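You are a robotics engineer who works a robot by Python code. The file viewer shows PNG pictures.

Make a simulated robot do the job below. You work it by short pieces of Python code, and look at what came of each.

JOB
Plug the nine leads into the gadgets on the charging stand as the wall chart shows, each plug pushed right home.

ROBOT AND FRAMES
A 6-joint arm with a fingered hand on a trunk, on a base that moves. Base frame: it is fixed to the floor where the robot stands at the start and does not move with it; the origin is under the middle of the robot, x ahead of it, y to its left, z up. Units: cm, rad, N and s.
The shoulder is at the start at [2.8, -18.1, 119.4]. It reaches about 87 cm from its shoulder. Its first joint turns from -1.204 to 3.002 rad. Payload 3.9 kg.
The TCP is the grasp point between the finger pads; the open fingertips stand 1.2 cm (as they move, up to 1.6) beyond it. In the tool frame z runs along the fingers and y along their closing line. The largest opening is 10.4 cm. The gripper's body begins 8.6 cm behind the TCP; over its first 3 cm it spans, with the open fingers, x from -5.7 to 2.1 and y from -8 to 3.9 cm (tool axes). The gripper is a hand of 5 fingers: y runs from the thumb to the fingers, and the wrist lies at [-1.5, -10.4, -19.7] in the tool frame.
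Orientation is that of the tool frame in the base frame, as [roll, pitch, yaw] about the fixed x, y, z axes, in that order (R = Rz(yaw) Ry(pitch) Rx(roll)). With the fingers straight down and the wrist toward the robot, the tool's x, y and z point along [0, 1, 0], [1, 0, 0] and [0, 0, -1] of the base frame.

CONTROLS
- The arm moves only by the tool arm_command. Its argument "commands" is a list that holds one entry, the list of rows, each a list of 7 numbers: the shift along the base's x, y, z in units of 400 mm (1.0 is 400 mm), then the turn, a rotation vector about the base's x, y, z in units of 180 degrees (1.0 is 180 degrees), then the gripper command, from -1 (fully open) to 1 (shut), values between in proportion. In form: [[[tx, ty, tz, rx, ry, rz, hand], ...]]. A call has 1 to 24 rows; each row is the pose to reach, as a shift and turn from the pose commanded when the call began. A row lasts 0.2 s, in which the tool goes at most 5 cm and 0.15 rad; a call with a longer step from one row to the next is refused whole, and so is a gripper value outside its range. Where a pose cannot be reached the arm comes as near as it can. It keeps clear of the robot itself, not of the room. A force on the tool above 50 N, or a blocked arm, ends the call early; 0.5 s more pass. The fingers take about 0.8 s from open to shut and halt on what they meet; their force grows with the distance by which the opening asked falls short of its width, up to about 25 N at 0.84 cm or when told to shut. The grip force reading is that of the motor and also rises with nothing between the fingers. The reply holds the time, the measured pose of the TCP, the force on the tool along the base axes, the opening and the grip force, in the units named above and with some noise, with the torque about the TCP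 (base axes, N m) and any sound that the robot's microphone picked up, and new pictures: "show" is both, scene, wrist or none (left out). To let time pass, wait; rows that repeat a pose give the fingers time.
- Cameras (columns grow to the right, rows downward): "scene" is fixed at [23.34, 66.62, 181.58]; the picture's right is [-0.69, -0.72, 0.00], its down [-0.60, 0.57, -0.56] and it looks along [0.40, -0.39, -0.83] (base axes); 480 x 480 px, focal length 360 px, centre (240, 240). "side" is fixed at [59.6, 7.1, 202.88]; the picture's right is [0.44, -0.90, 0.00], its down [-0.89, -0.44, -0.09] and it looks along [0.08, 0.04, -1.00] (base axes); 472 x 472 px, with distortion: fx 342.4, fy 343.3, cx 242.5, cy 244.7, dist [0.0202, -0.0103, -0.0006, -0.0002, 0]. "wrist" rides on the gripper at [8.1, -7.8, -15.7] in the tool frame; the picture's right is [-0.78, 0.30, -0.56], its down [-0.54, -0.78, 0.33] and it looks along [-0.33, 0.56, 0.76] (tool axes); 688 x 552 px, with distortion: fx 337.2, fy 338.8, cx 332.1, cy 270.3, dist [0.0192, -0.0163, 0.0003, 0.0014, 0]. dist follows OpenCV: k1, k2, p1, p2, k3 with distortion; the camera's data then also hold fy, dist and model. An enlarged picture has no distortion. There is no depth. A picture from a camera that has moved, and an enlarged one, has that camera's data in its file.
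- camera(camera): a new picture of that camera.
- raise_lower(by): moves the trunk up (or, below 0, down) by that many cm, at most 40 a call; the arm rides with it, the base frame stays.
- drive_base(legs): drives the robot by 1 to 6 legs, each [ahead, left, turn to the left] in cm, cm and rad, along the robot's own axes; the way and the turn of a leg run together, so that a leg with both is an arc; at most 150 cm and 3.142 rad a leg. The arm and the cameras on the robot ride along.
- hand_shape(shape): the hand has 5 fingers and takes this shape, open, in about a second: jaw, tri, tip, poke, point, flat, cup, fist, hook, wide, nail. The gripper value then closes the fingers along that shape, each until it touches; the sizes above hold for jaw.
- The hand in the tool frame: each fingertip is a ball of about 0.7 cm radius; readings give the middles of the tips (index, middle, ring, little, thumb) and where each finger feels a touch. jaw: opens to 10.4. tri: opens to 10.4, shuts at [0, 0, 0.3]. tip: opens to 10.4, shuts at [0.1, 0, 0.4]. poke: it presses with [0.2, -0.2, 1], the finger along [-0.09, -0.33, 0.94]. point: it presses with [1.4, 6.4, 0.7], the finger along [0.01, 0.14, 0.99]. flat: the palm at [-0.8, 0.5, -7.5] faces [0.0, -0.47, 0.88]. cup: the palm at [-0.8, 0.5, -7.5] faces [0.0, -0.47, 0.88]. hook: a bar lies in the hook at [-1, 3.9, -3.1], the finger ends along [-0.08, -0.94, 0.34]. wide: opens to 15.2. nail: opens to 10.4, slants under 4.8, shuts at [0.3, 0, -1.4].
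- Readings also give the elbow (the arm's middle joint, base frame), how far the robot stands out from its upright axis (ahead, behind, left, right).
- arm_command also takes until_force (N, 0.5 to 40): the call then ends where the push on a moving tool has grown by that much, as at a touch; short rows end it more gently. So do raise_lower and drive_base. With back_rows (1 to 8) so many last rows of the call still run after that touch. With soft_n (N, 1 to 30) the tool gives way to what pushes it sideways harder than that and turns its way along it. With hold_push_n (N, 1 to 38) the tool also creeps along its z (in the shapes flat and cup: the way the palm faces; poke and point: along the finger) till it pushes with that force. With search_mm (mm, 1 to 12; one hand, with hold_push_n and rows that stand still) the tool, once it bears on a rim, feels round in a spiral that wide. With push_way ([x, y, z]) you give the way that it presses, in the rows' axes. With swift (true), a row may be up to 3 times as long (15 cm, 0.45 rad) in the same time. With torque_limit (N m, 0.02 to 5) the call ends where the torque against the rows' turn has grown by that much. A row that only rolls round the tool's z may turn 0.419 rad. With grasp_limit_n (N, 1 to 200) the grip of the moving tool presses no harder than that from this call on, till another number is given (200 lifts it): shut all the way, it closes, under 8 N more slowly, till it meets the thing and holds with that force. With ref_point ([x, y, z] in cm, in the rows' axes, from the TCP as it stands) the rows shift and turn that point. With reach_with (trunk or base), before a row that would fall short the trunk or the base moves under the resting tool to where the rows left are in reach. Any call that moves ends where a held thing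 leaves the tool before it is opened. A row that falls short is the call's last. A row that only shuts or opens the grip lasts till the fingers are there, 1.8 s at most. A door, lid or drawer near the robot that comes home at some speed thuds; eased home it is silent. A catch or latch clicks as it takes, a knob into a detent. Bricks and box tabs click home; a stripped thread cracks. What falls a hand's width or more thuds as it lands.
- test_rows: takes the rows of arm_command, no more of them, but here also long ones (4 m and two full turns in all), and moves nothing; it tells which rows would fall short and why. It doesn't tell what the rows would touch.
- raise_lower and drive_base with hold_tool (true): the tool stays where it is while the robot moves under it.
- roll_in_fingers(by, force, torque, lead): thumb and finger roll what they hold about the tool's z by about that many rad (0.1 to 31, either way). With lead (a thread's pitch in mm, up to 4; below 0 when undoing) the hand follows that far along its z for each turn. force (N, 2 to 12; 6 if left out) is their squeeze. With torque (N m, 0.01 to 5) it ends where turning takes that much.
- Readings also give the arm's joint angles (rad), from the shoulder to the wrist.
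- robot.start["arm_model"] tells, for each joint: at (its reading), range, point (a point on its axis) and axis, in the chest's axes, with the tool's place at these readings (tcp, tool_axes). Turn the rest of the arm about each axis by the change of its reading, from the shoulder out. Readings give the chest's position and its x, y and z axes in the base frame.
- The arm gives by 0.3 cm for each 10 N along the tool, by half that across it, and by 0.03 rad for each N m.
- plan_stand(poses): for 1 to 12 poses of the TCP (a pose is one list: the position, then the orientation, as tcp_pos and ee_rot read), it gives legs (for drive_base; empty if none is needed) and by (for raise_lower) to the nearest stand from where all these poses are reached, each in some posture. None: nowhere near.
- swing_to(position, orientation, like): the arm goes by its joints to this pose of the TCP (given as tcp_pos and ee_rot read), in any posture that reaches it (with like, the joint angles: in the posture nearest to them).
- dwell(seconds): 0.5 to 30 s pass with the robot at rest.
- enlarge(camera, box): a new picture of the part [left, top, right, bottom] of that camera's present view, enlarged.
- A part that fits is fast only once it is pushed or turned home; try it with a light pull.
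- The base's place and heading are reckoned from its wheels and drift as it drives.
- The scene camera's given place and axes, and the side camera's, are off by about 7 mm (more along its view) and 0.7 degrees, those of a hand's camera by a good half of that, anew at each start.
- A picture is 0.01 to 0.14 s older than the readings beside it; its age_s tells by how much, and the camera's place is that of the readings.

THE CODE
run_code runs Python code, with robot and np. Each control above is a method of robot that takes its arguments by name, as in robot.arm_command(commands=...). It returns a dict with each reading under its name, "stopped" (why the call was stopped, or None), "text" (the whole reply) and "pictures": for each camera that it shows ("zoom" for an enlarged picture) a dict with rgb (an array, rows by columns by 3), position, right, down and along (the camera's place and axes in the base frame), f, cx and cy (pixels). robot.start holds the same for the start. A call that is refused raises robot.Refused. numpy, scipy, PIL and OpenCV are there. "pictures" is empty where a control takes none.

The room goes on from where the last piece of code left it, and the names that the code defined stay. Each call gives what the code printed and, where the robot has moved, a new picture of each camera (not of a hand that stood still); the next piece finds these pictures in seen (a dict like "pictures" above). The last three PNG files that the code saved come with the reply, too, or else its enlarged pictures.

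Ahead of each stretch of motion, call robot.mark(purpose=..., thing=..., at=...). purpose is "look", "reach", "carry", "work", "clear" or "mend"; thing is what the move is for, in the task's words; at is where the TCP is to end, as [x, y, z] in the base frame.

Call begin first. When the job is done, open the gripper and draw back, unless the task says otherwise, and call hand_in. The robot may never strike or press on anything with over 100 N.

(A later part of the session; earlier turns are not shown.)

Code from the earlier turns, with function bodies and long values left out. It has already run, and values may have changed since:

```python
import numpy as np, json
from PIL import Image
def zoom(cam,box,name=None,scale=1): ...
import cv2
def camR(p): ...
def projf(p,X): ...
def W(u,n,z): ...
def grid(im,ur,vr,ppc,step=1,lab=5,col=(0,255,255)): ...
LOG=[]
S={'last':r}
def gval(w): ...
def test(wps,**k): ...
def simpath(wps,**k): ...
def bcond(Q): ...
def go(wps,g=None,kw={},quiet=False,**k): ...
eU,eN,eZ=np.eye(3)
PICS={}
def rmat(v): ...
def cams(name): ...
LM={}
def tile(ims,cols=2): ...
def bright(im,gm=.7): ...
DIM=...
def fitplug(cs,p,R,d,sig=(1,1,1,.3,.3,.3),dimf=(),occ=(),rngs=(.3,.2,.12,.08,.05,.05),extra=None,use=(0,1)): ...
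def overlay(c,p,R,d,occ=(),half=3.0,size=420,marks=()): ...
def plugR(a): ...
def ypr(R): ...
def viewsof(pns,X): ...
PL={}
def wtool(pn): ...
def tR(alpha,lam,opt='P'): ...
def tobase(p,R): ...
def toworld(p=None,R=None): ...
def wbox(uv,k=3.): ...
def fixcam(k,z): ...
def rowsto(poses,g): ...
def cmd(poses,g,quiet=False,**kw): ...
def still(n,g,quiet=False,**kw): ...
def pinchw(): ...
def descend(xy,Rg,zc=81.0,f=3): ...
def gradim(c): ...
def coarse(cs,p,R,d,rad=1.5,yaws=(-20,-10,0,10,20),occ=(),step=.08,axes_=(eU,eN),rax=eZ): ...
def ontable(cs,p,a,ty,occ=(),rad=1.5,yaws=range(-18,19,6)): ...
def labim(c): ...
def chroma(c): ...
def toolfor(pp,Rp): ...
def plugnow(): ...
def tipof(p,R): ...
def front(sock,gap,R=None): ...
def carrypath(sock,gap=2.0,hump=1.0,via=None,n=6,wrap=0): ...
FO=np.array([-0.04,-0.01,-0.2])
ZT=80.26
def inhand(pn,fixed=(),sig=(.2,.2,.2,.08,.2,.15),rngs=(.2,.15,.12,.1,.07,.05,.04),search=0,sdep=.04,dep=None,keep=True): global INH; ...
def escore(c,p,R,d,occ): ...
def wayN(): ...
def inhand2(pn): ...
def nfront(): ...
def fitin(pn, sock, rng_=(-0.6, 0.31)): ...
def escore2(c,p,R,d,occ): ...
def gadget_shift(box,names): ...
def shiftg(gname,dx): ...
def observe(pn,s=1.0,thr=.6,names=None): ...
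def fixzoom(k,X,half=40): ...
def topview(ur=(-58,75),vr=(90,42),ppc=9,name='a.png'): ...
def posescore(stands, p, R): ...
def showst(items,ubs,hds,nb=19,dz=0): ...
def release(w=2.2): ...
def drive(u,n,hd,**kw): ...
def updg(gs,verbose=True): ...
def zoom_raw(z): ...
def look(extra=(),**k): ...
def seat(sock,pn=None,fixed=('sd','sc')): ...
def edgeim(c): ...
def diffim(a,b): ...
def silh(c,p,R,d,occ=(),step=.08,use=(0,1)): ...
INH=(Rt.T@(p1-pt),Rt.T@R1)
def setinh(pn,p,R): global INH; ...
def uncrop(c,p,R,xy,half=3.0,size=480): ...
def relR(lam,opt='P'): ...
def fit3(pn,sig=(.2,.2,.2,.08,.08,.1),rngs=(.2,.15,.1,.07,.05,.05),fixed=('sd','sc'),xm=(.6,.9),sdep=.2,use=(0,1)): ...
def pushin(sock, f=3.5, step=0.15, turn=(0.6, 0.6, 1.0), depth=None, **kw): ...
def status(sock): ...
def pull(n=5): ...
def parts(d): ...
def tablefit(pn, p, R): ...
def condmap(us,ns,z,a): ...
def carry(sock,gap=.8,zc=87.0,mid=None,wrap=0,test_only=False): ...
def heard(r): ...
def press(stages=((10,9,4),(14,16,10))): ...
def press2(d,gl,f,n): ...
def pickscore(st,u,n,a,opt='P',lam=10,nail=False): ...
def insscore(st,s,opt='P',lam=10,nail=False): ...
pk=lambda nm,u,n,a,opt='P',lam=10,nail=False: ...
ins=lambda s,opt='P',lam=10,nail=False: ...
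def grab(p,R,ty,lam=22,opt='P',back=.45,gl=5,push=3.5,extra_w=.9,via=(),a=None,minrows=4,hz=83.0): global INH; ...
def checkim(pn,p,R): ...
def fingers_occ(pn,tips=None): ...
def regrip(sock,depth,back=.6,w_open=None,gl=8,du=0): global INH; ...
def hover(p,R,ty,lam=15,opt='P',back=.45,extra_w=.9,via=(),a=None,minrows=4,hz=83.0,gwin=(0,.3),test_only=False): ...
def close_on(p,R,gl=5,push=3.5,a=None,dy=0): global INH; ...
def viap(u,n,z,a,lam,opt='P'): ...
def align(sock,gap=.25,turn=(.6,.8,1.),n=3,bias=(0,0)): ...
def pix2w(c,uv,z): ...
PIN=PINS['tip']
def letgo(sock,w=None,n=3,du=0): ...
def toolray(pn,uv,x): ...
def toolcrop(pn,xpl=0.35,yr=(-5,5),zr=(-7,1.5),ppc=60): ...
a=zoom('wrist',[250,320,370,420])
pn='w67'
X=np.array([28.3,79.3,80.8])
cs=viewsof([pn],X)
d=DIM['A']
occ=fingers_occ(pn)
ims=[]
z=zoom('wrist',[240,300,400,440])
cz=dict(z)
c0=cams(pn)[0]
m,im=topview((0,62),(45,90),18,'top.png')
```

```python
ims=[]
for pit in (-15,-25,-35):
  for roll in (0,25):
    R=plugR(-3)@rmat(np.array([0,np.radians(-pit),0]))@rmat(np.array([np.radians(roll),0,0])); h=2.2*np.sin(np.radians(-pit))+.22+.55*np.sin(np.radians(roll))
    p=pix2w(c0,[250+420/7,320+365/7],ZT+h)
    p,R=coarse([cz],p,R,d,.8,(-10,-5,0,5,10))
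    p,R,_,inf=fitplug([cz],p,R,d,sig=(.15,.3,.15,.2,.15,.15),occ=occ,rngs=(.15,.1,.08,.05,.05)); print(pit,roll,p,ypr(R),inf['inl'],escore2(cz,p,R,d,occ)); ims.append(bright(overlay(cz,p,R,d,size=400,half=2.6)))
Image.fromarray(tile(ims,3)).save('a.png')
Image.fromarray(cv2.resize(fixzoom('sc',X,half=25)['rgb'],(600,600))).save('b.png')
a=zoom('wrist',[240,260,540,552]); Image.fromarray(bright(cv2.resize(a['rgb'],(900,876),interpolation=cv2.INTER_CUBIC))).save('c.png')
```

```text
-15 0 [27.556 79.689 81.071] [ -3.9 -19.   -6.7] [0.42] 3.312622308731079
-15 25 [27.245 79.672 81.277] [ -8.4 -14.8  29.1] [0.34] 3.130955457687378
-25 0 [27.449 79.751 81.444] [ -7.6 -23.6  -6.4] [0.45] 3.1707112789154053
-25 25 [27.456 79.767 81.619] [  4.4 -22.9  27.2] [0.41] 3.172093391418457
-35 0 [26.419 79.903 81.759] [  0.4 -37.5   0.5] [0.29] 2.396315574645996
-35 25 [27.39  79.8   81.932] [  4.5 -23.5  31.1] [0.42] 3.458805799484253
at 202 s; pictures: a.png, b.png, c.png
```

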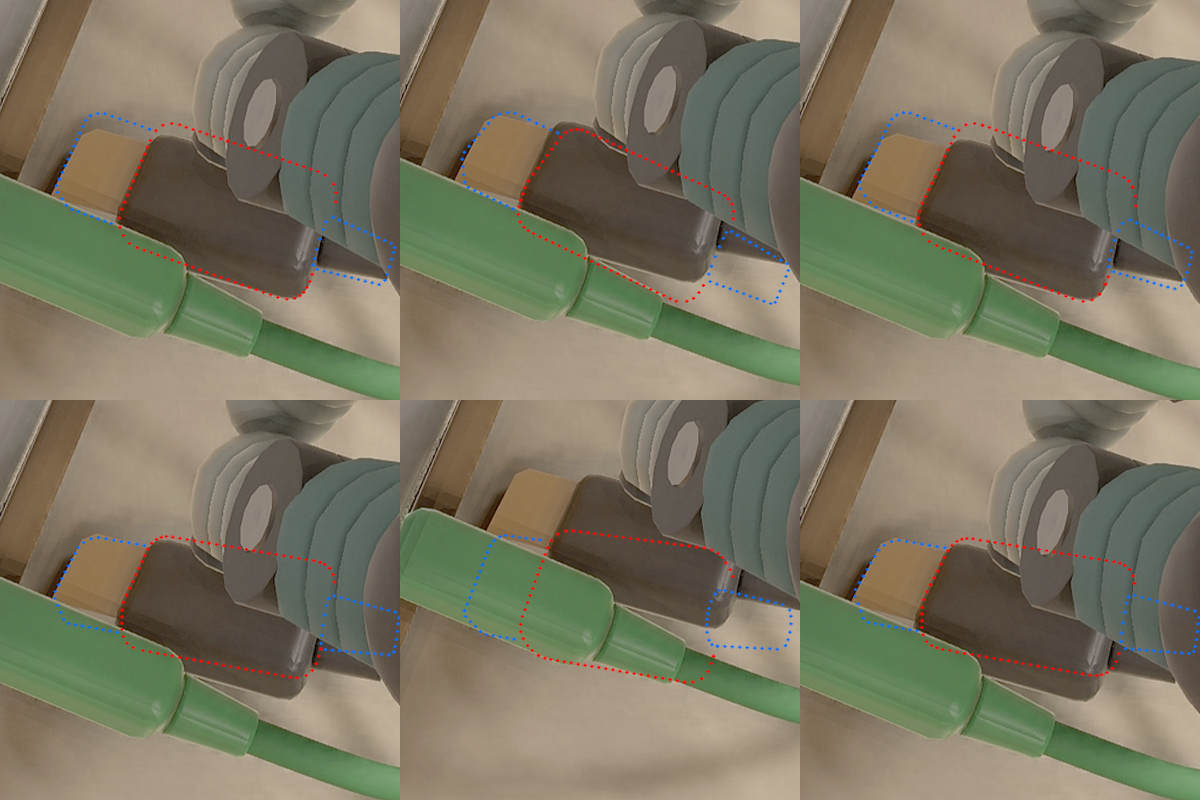

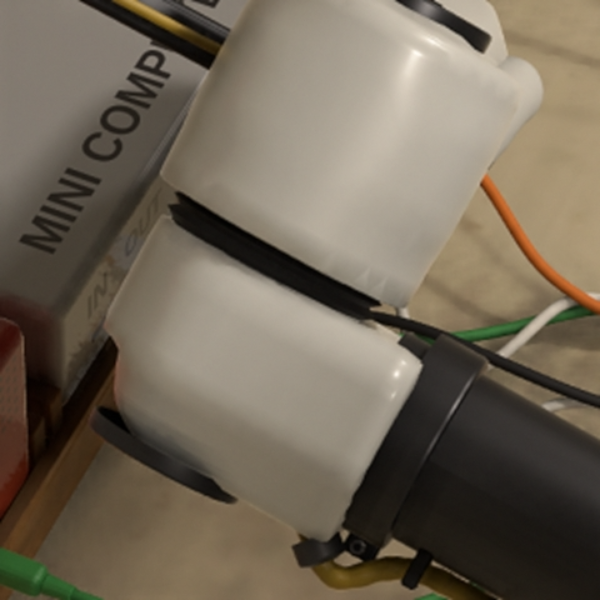

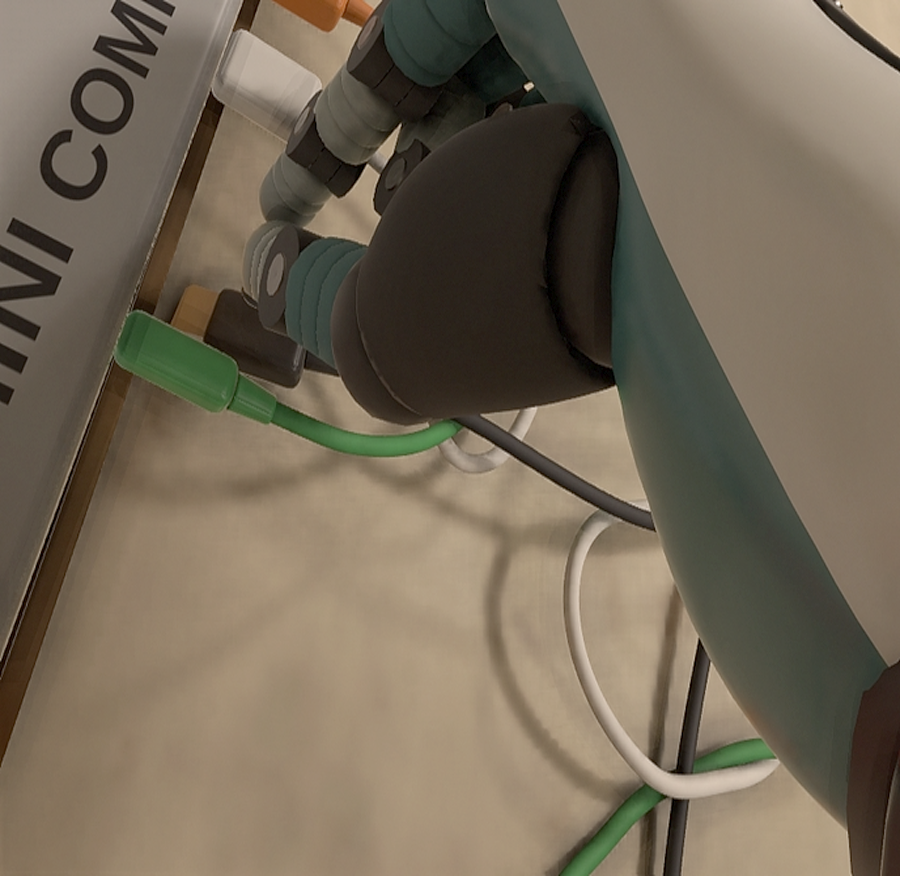

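```python
robot.mark(purpose='mend',thing='black lead 3, dropped USB plug',at=list(W(27.3,71.8,86.2)))
pw_,Rw=toworld()
wps=[tobase(pw_+[0,-1.5,1.3],Rw),viap(27.3,71.8,86.0,0,18)]
Q=simpath(wps); print(bcond(Q).max())
go(wps,gval(1.3),minrows=5)
pn=look(extra=[[27.5,79.7,81.4],[27.3,73,83]]); cs=viewsof([pn],[27.5,79.7,81.4])+[fixzoom('sd',[27.5,78,81.4]),fixzoom('sc',[27.5,78,81.4])]
R=plugR(-3)@rmat(np.array([0,np.radians(22),0])); p=np.array([27.5,79.72,81.3])
p,R,_,inf=fitplug(cs,p,R,d,sig=(.3,.3,.3,.2,.2,.15),rngs=(.3,.2,.15,.1,.08,.05,.05)); print(p,ypr(R),inf['inl'])
Image.fromarray(tile([bright(overlay(c,p,R,d,size=500,half=4.5)) for c in cs],3)).save('a.png')
```

```text
rows 3 err 0.0000 margin 0.32 min|j6| 1.47 maxstep 0.24 end [ 0.282  0.59   1.703 -0.08  -1.685  1.694]
-0.3172316774313528
t 204.0 tcp [27.035 71.45  85.99 ] F [-0.011 -0.854  0.6  ] w 1.51 gf 0.1 q [ 0.276  0.585  1.717 -0.091 -1.693  1.7  ] stop None
    ["joints allow a turn about the tool's z of: [0.524, -1.222]"]
w68 n 19 jit [ 0.005  0.096 -0.001 -0.001 -0.001  0.001] tool [27.415 71.582 85.916]
[27.373 79.733 81.359] [ -1.2 -22.4  15.1] [0.7, 0.57, 0.66]
at 204 s; pictures: scene, wrist, side, a.png
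```

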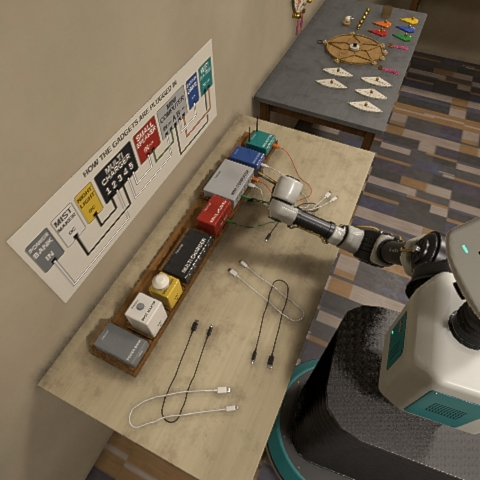

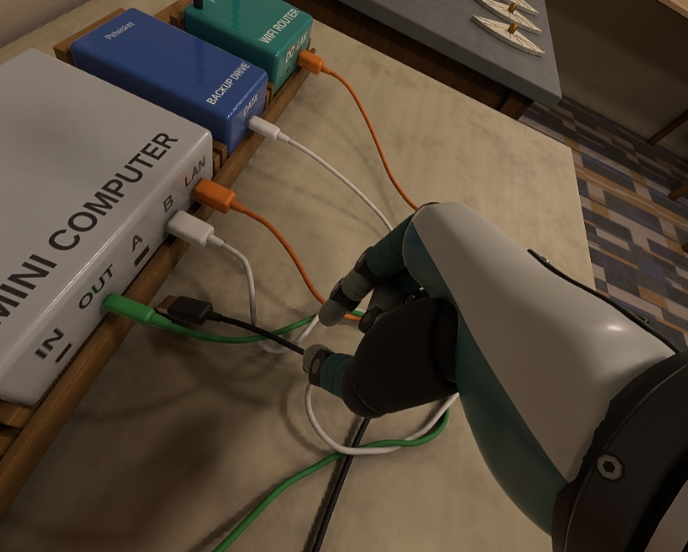

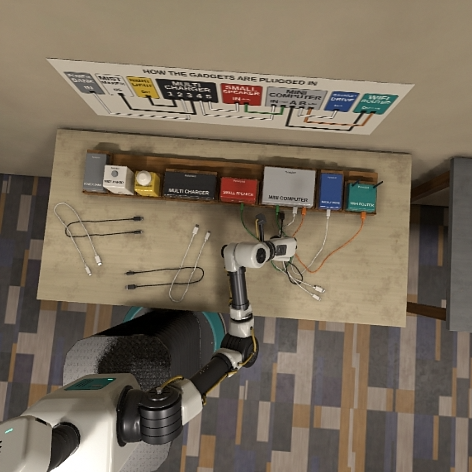

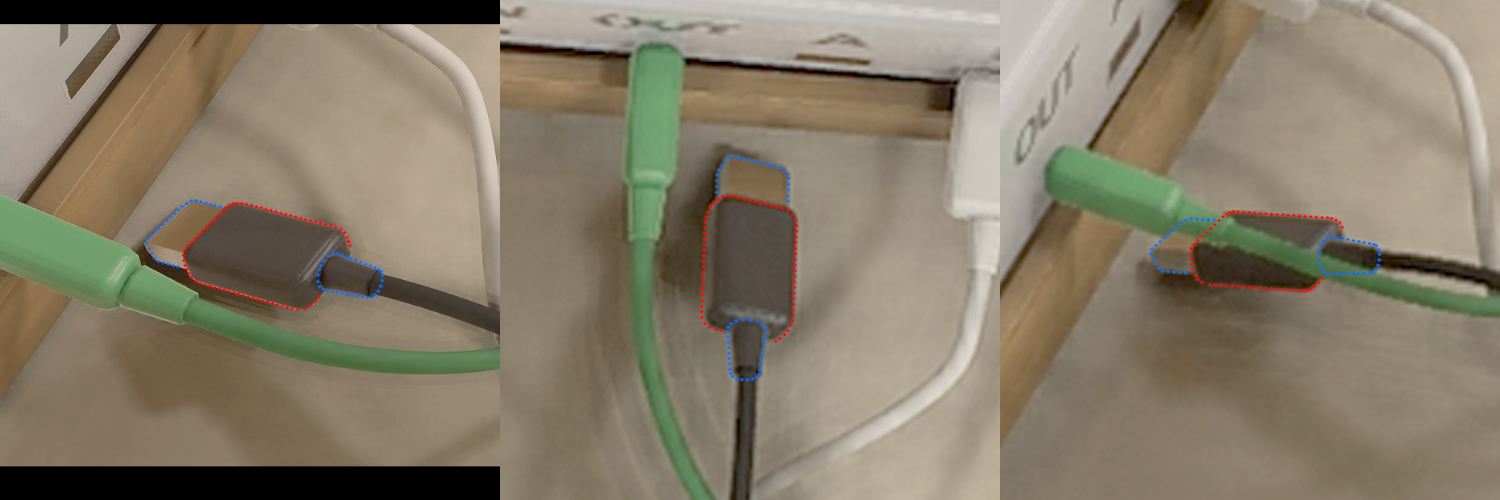

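```python
def ray(c,uv):
    K=np.array([[c['f'],0,c['cx']],[0,c.get('fy',c['f']),c['cy']],[0,0,1.]]); d=c.get('dist'); d=None if d is None else np.array(d,float)
    n=cv2.undistortPoints(np.array([[uv]],float),K,d)[0,0]; v=camR(c)@np.r_[n,1]; return np.array(c['position']),v/np.linalg.norm(v)
print('side cam',m['position'],'scene',cs[2]['position'])
# black cord's track in the earlier top view (rectified at ZT+.45)
trk=np.array([[27.35,73.7],[27.3,72],[27.35,70.5],[27.6,68.5],[28.3,66.3]])
c0=cams(pn)[0]; big=cv2.resize(c0['rgb'][270:480,190:450],None,fx=4,fy=4,interpolation=cv2.INTER_CUBIC).copy()
for z,col in ((82,(255,0,0)),(82.5,(255,255,0)),(83,(0,255,255)),(83.5,(255,0,255))):
    for t in np.r_[[[27.3,76],[27.3,75]],trk]:
        P_=np.r_[t,ZT+.45]; o=m['position']; Q_=o+(P_-o)*(z-o[2])/(P_[2]-o[2]); uv=(projf(c0,Q_)[0]-[190,270])*4
        cv2.circle(big,tuple(int(x) for x in uv),3,col,-1)
Image.fromarray(bright(big)).save('a.png')
c=fixzoom('sc',[27.3,72,83],half=22); big=cv2.resize(c['rgb'],None,fx=1.6,fy=1.6).copy()
for z,col in ((82,(255,0,0)),(82.5,(255,255,0)),(83,(0,255,255)),(83.5,(255,0,255))):
    for t in np.r_[[[27.3,76],[27.3,75]],trk]:
        P_=np.r_[t,ZT+.45]; o=m['position']; Q_=o+(P_-o)*(z-o[2])/(P_[2]-o[2]); cv2.circle(big,tuple(int(x) for x in projf(c,Q_)[0]*1.6),3,col,-1)
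Image.fromarray(big).save('b.png')
```

```text
side cam [ 14.926  58.284 202.107] scene [-53.621  45.814 182.381]
at 204 s; pictures: a.png, b.png
```

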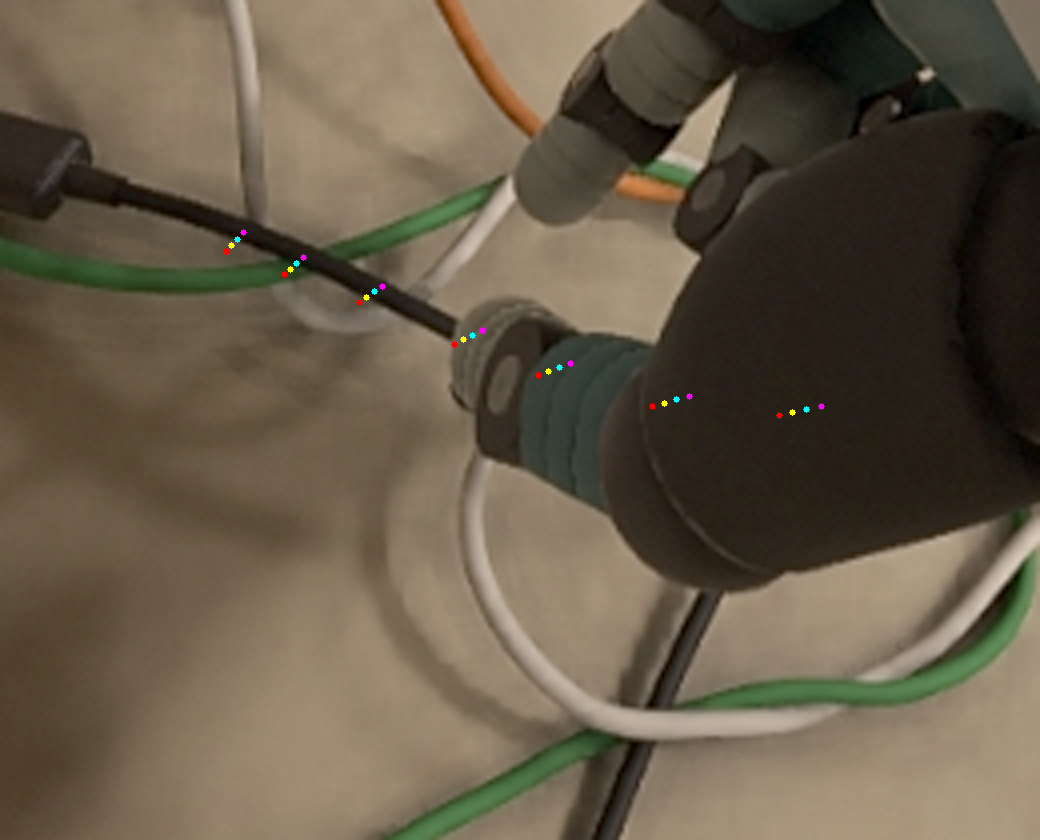

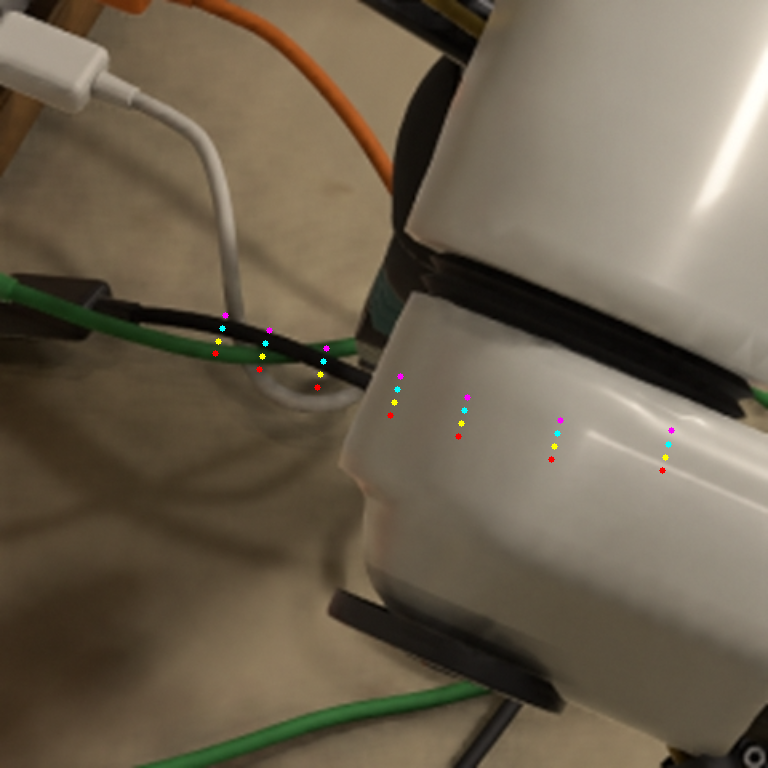

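```python
robot.mark(purpose='mend',thing='black lead 3, cord behind the dropped plug',at=list(W(27.05,71.5,83.0)))
go([viap(27.05,71.55,82.85,0,18)],gval(1.15),minrows=4,quiet=True)
r=still(4,1.0,grasp_limit_n=7); print(r['fingertips'],pinchw())
pn=look(extra=[[27.5,79.7,81.4]]); a=zoom('wrist',[200,260,420,436]); Image.fromarray(bright(cv2.resize(a['rgb'],(880,704),interpolation=cv2.INTER_CUBIC))).save('a.png')
```

```text
t 207.1 tcp [26.74  71.244 83.25 ] F [-0.927 -0.175  0.3  ] w 0.01 gf 6.7 q [ 0.244  0.553  1.676 -0.12  -1.625  1.712] stop None
    ['mean force: [-0.12, -0.1, 0.02]', "joints allow a turn about the tool's z of: [0.698, -1.745]"]
[[0.24, 0.39, 0.4], [-0.88, -0.42, -4.88], [-2.44, -0.66, -5.66], [-3.6, -0.67, -6.35], [0.04, -0.33, 0.29]] [27.038 71.432 83.014]
w69 n 13 jit [-0.006  0.136  0.093  0.001  0.    -0.001] tool [27.076 71.474 83.227]
at 207 s; pictures: scene, wrist, side, a.png
```

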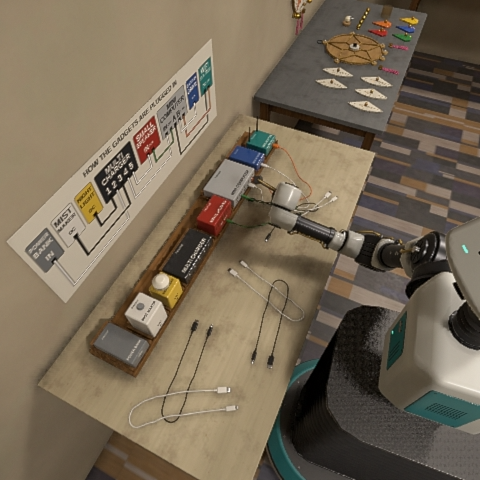

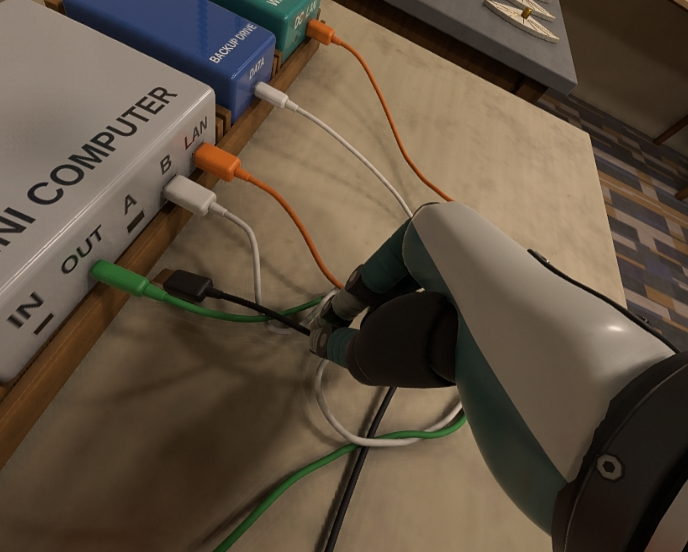

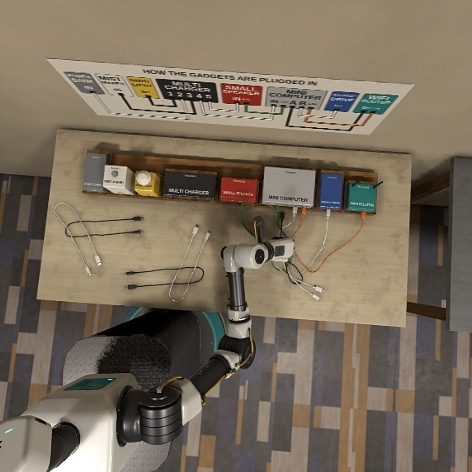

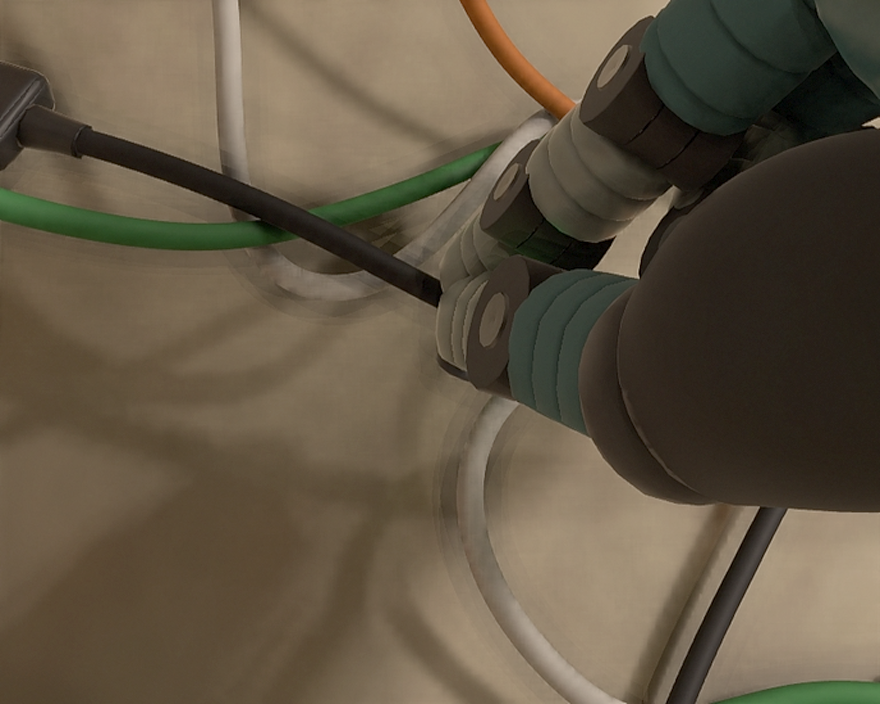

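```python
pw_,Rw=toworld()
go([tobase(pw_+[0,-.2,2.2],Rw)],1.0,minrows=3)
pn=look(extra=[[27.5,79.7,81.4]]); a=zoom('wrist',[130,260,420,492]); Image.fromarray(bright(cv2.resize(a['rgb'],(880,704),interpolation=cv2.INTER_CUBIC))).save('a.png')
```

```text
t 208.3 tcp [26.675 71.269 85.36 ] F [-0.223 -0.02   0.   ] w 0.01 gf 7.3 q [ 0.262  0.576  1.719 -0.098 -1.681  1.7  ] stop None
    ["joints allow a turn about the tool's z of: [0.524, -1.396]"]
w70 n 19 jit [-0.132  0.209  0.023  0.    -0.     0.   ] tool [27.034 71.453 85.298]
at 209 s; pictures: scene, wrist, side, a.png
```

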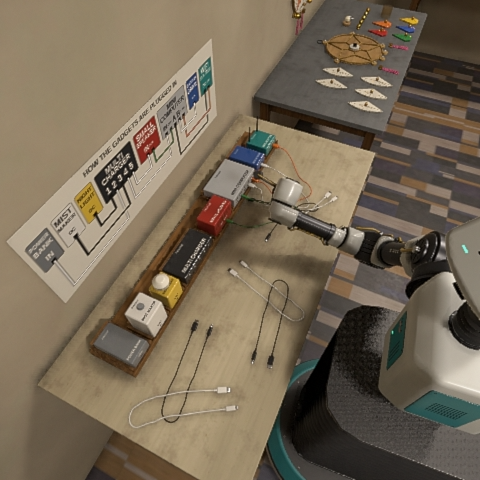

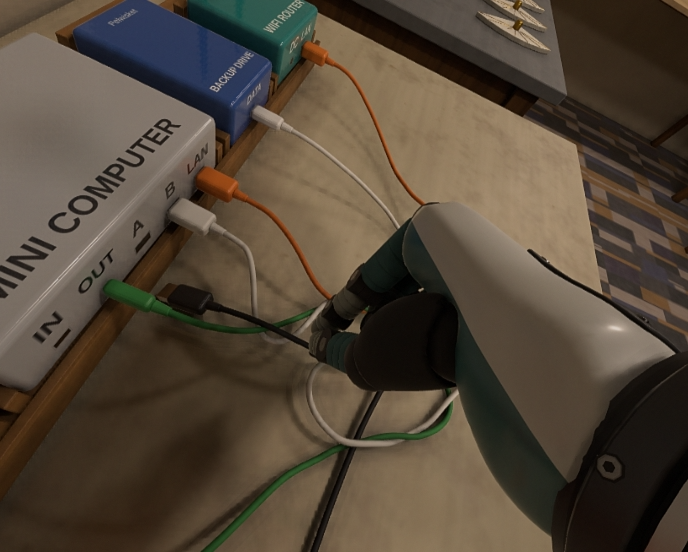

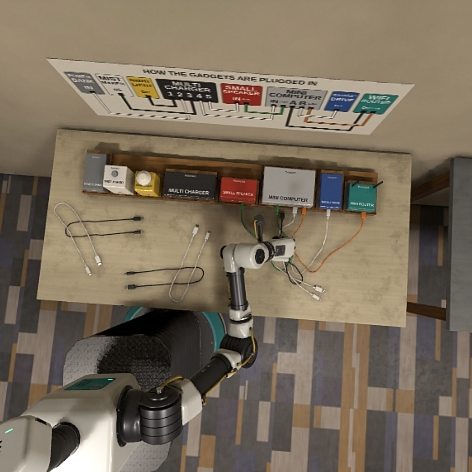

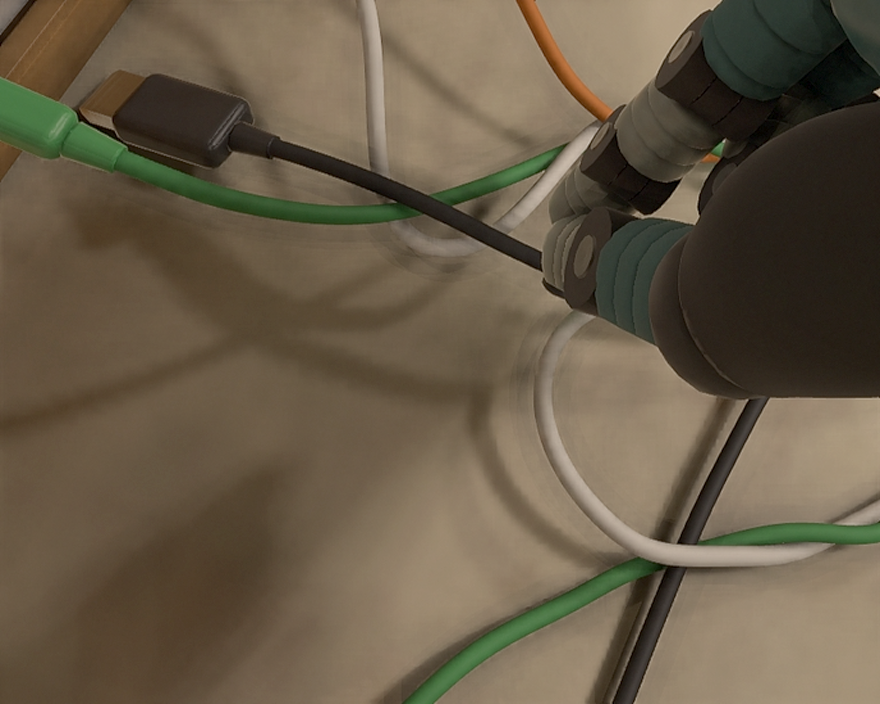

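```python
ims=[]
for pn in ('w68','w69','w70'):
    c0=cams(pn)[0]; c=cams(pn)[PICS[pn]['pinch']]; X0=np.array([27.05,72.5,83.0]); uv0=projf(c0,X0)[0]; l,t=(uv0-[60,55]).astype(int)
    big=bright(cv2.resize(c0['rgb'][t:t+110,l:l+120],None,fx=5,fy=5,interpolation=cv2.INTER_CUBIC)).copy()
    for P_,col in (([27.05,71.45,82.9],(255,0,0)),([27.05,72.4,83.0],(255,255,0)),([27.05,73.3,83.05],(0,255,255)),([27.05,74.5,83.05],(255,0,255))):
        cv2.circle(big,tuple(int(x) for x in (projf(c0,np.array(P_))[0]-[l,t])*5),3,col,-1)
    if pn=='w69':
        pt,Rt=wtool(pn)
        for tp in ([0.24,0.39,0.4],[0.04,-0.33,0.29]):
            P_=pt+Rt@(np.array(tp)+FO); print(P_); cv2.circle(big,tuple(int(x) for x in (projf(c0,P_)[0]-[l,t])*5),5,(0,255,0),1)
    ims.append(big)
Image.fromarray(tile(ims,3)).save('a.png')
```

```text
[27.455 71.728 83.098]
[26.736 71.5   83.142]
at 209 s; pictures: a.png
```

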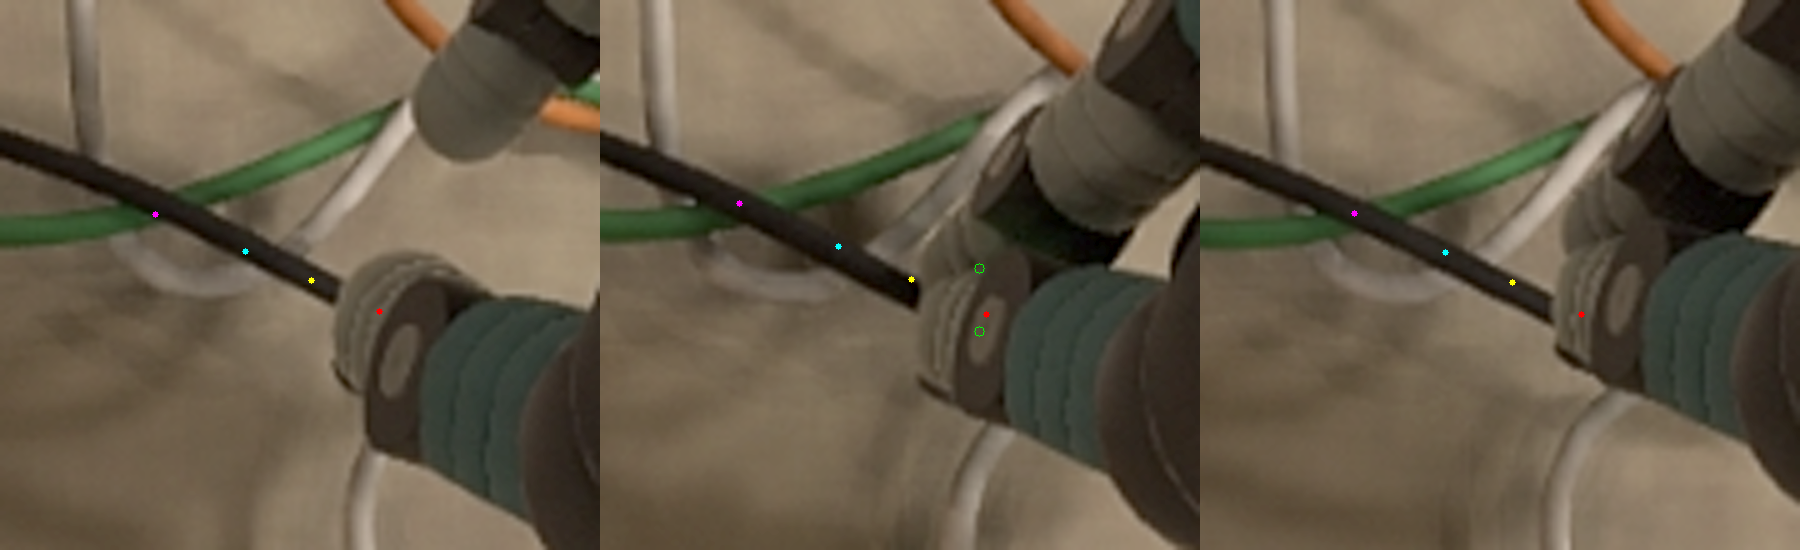

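```python
pn='w70'; d=DIM['A']; cs=viewsof([pn],[27.5,79.7,81.4])+[fixzoom('sd',[27.5,79,81.4]),fixzoom('sc',[27.5,79,81.4])]
p,R,_,inf=fitplug(cs,p,R,d,sig=(.3,.3,.3,.2,.2,.15),rngs=(.15,.1,.08,.05,.05)); print(p,ypr(R),inf['inl']); PL['B3A']=(p,R)
Rg=rmat(np.radians(10)*plugR(-1)[:,0])@tR(-1,25); x=p-R[:,0]*.75; zt=Rg[:,2]; print(x,zt,Rg[:,1])
def at(s): return tobase(x-zt*s-Rg@PIN,Rg)
wps=[at(4.6),at(2.2)]
Q=simpath(wps+[at(0)]); print(bcond(Q).max(),test(wps+[at(0)]))
robot.mark(purpose='mend',thing='black lead 3, dropped USB plug',at=list(W(*x)))
go(wps,gval(2.2),minrows=7,gwin=(.45,1))
pn=look(extra=[p]); cs=viewsof([pn],p); p1,R1,_,inf=fitplug(cs,p,R,d,sig=(.1,.15,.05,.05,.05,.05),occ=fingers_occ(pn),rngs=(.15,.1,.08,.05,.05)); print(p1,ypr(R1),inf['inl'],'pinch',pinchw(),'wanted',x-zt*2.2)
Image.fromarray(bright(overlay(cs[0],p1,R1,d,fingers_occ(pn),size=700,half=4.5))).save('a.png')
```

```text
[27.373 79.798 81.275] [ -2.6 -21.1  10.9] [0.78, 0.46, 0.5]
[27.341 79.099 81.545] [-0.15   0.425 -0.893] [ 0.985 -0.017 -0.174]
rows 3 err 0.0001 margin 0.34 min|j6| 1.41 maxstep 0.14 end [ 0.454  0.515  1.36  -0.01  -1.411  1.749]
-0.3225217890595944 every row is in reach
fingertips at the last pose, as now bent (base frame): [[83.7, 3.3, 81.5], [80.7, 2.1, 86.0], [78.9, 1.8, 86.1], [77.7, 1.4, 86.1], [83.1, 4.0, 81.6]]
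t 211.1 tcp [27.378 77.854 83.57 ] F [0.518 0.227 0.7  ] w 2.06 gf 0.0 q [ 0.431  0.555  1.456  0.03  -1.491  1.754] stop None
    ["joints allow a turn about the tool's z of: [1.396, -1.571]"]
w71 n 15 jit [-0.006  0.019  0.039 -0.    -0.    -0.001] tool [27.789 78.064 83.633]
[27.356 79.879 81.233] [ -2.2 -20.1  10.8] [0.71] pinch [27.685 78.137 83.495] wanted [27.671 78.164 83.509]
at 211 s; pictures: scene, wrist, side, a.png
```

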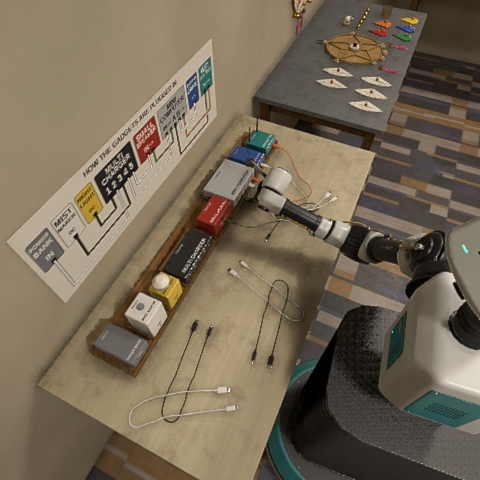

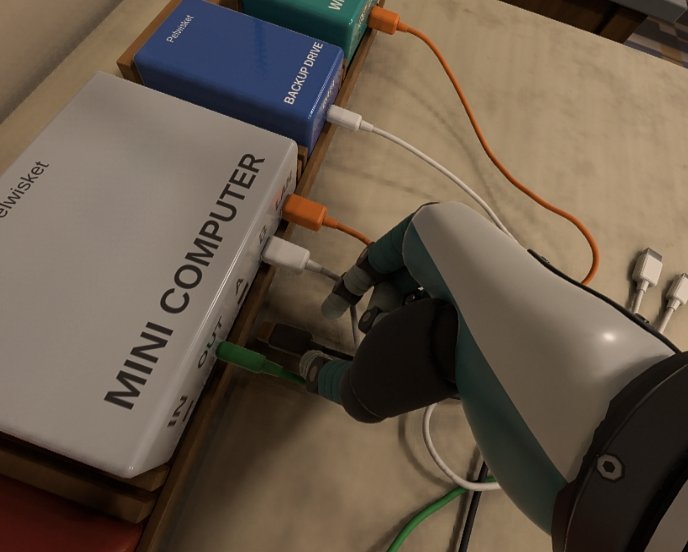

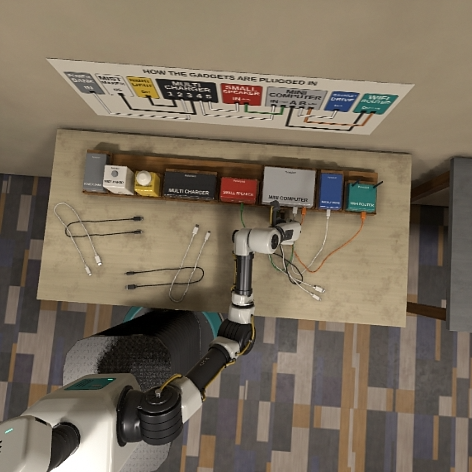

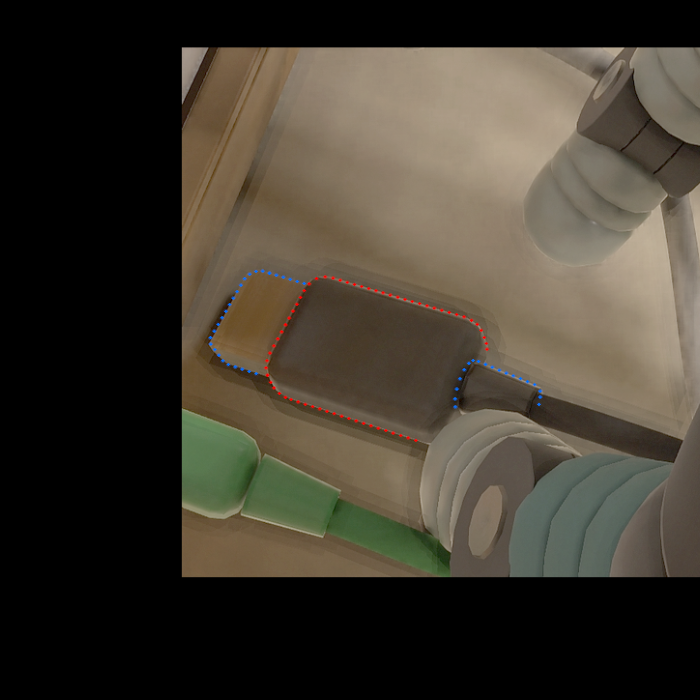

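```python
p,R=p1,R1; x=p-R[:,0]*.72-R[:,2]*.03; x0=pinchw()
poses=[tobase(x0+(x-x0)*k-Rg@PIN,Rg) for k in np.linspace(0,1,8)[1:]]
r=cmd(poses,S['g'],until_force=4); print(pinchw(),x)
r=still(3,1.0,grasp_limit_n=6); print(r['fingertips'])
pn=look(extra=[p]); c=cams(pn)[PICS[pn]['pinch']]; occ=fingers_occ(pn); pt,Rt=wtool(pn)
p1,R1=coarse([c],p,R,d,.3,(-4,0,4),step=.05)
p1,R1,_,inf=fitplug([c],p1,R1,d,sig=(.1,.15,.06,.08,.05,.08),occ=occ,rngs=(.15,.1,.08,.05,.05)); setinh(pn,p1,R1); S['tabpic']=pn
tips=np.array(S['last']['fingertips'])[[0,4]]+FO; q=(pt+tips@Rt.T-p1)@R1
print(p1,ypr(R1),inf['inl'],'inhand',INH[0],'tips in plug frame',q.ravel())
Image.fromarray(bright(overlay(c,p1,R1,d,occ,size=600,half=3))).save('a.png')
```

```text
t 212.7 tcp [27.368 78.159 83.01 ] F [ 0.888 -1.85   1.7  ] w 2.17 gf 0.1 q [ 0.429  0.545  1.438  0.016 -1.461  1.759] stop stopped in row 5: the force on the tool changed by as much as was asked; the commanded pose now lies on the row's line, as far along as the tool got
    ["joints allow a turn about the tool's z of: [1.396, -1.571]", "stopped in row 5: the force on the tool changed by as much as was asked; the commanded pose now lies on the row's line, as far along as the tool got"]
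[27.678 78.444 82.936] [27.324 79.193 81.453]
t 214.6 tcp [27.378 78.295 82.95 ] F [ 0.159 -1.243 -0.8  ] w 0.0 gf 6.3 q [ 0.431  0.543  1.435  0.012 -1.461  1.759] stop None
    ['mean force: [-0.24, -0.25, 0.38]', "joints allow a turn about the tool's z of: [1.396, -1.571]"]
[[0.2, 0.49, 0.39], [-0.77, -0.44, -4.87], [-2.52, -0.69, -5.76], [-3.62, -0.83, -6.33], [0.01, -0.58, 0.24]]
w72 n 14 jit [ 0.056  0.095 -0.004  0.    -0.    -0.002] tool [27.7   78.467 83.008]
[27.219 79.441 81.223] [ -2.7 -18.3   4.1] [0.79] inhand [ 0.087 -0.185  2.08 ] tips in plug frame [-1.178 -0.88   1.363 -1.506  0.164  1.429]
at 215 s; pictures: scene, wrist, side, a.png
```

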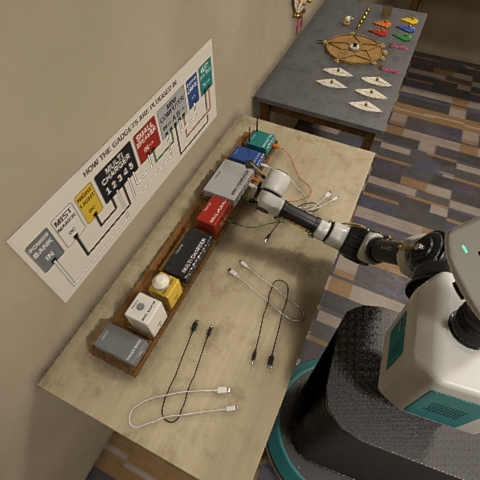

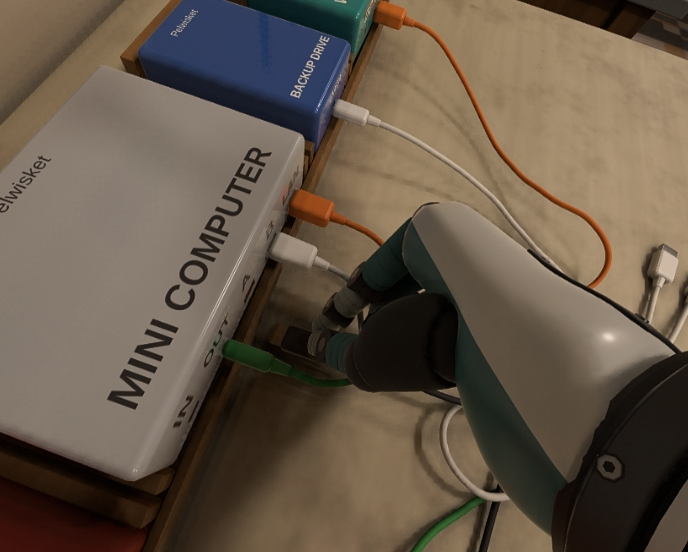

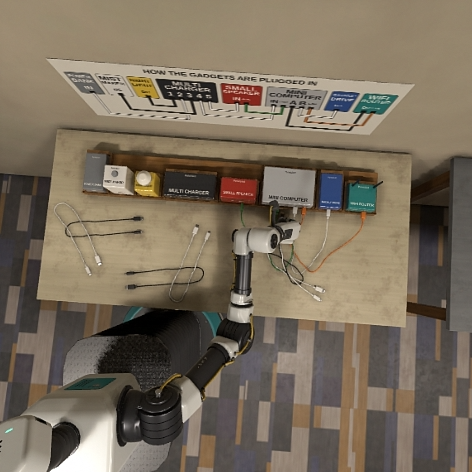

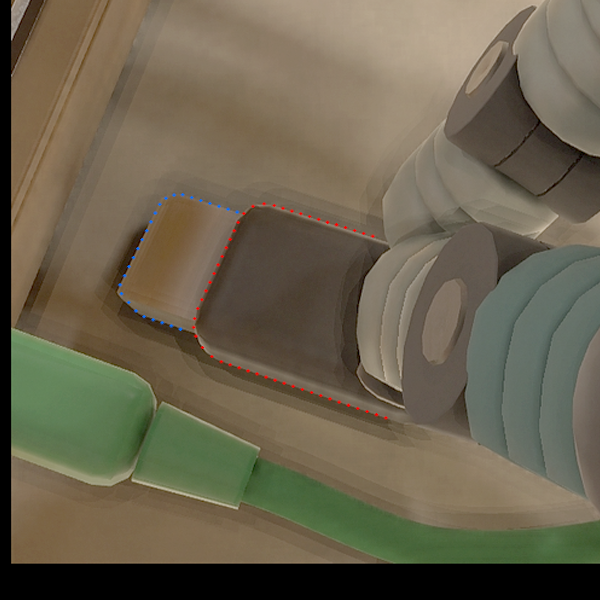

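```python
updg(['PC'])
a=zoom('wrist',[205,220,385,400]); Image.fromarray(bright(cv2.resize(a['rgb'],(900,900),interpolation=cv2.INTER_CUBIC))).save('a.png')
pn=look(extra=[LM['s_PBB']['X']-eN*1.3,LM['s_OUT']['X']-eN*1.3])
Image.fromarray(tile(seat('PBB',pn,fixed=('sd',))+seat('OUT',pn,fixed=('sd',)),4)).save('b.png')
for r_ in LOG[-2:]: print(r_['text'][:900])
```

```text
PC shift [-0.064  0.014] turn -0.65 deg 4
w73 n 14 jit [ 0.054  0.096 -0.004  0.    -0.    -0.002] tool [27.699 78.468 83.008]
PBB gap 0.04 off [-0.046 -0.156] [-2.5  3.  -0.1] [0.57, 0.84]
OUT gap 0.05 off [ 0.007 -0.06 ] [-1.6  2.1 -0.1] [0.21, 0.75]
clock: 212.7
tcp_pos: [82.76, 2.93, 83.01]
ee_rot: [-2.949, -0.433, 0.28]
ft_force: [-1.4, -1.5, 1.7]
moment: [0.0, 0.02, 0.03]
gripper_width: 2.17
finger_force: 0.1
shape: tip
fingertips: [[0.05, 1.83, 0.36], [-0.74, -0.39, -4.73], [-2.5, -0.68, -5.45], [-3.59, -0.76, -6.19], [-0.11, -1.94, 0.31]]
joint angles: [0.429, 0.545, 0.0, 1.438, 0.016, -1.461, 1.759]
elbow: [41.3, 1.54, 94.44]
joints allow a turn about the tool's z of: [1.396, -1.571]
trunk travel left (down, up): [-30.2, 15.5]
robot x, y, heading: [11.17, 25.63, 0.478]
stands out: [54.6, 29.5, 28.4, 58.0]
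chest position: [10.27, 24.66, 119.7]
chest axes: [[0.8865, 0.4581, -0.0651], [-0.4589, 0.8885, 0.0034], [0.0594, 0.0269, 0.9979]]
stopped in row 5: the force on the tool changed by as much as was asked; the commanded pose now lies on the row's line, as far along as the tool got
clock: 214.6
tcp_pos: [82.89, 2.97, 82.95]
ee_rot: [-2.949, -0.432, 0.279]
ft_force: [-1.1, -0.6, -0.8]
mean force: [-0.24, -0.25, 0.38]
moment: [-0.04, 0.01, 0.03]
gripper_width: 0.0
finger_force: 6.3
shape: tip
fingertips: [[0.2, 0.49, 0.39], [-0.77, -0.44, -4.87], [-2.52, -0.69, -5.76], [-3.62, -0.83, -6.33], [0.01, -0.58, 0.24]]
joint angles: [0.431, 0.543, 0.0, 1.435, 0.012, -1.461, 1.759]
elbow: [41.43, 1.36, 94.29]
joints allow a turn about the tool's z of: [1.396, -1.571]
trunk travel left (down, up): [-30.2, 15.5]
robot x, y, heading: [11.17, 25.63, 0.478]
stands out: [54.6, 29.5, 28.4, 58.1]
chest position: [10.33, 24.59, 119.75]
chest axes: [[0.8865, 0.4581, -0.0657], [-0.4588, 0.8885, 0.0034], [0.06, 0.0271, 0.9978]]
at 215 s; pictures: a.png, b.png
```

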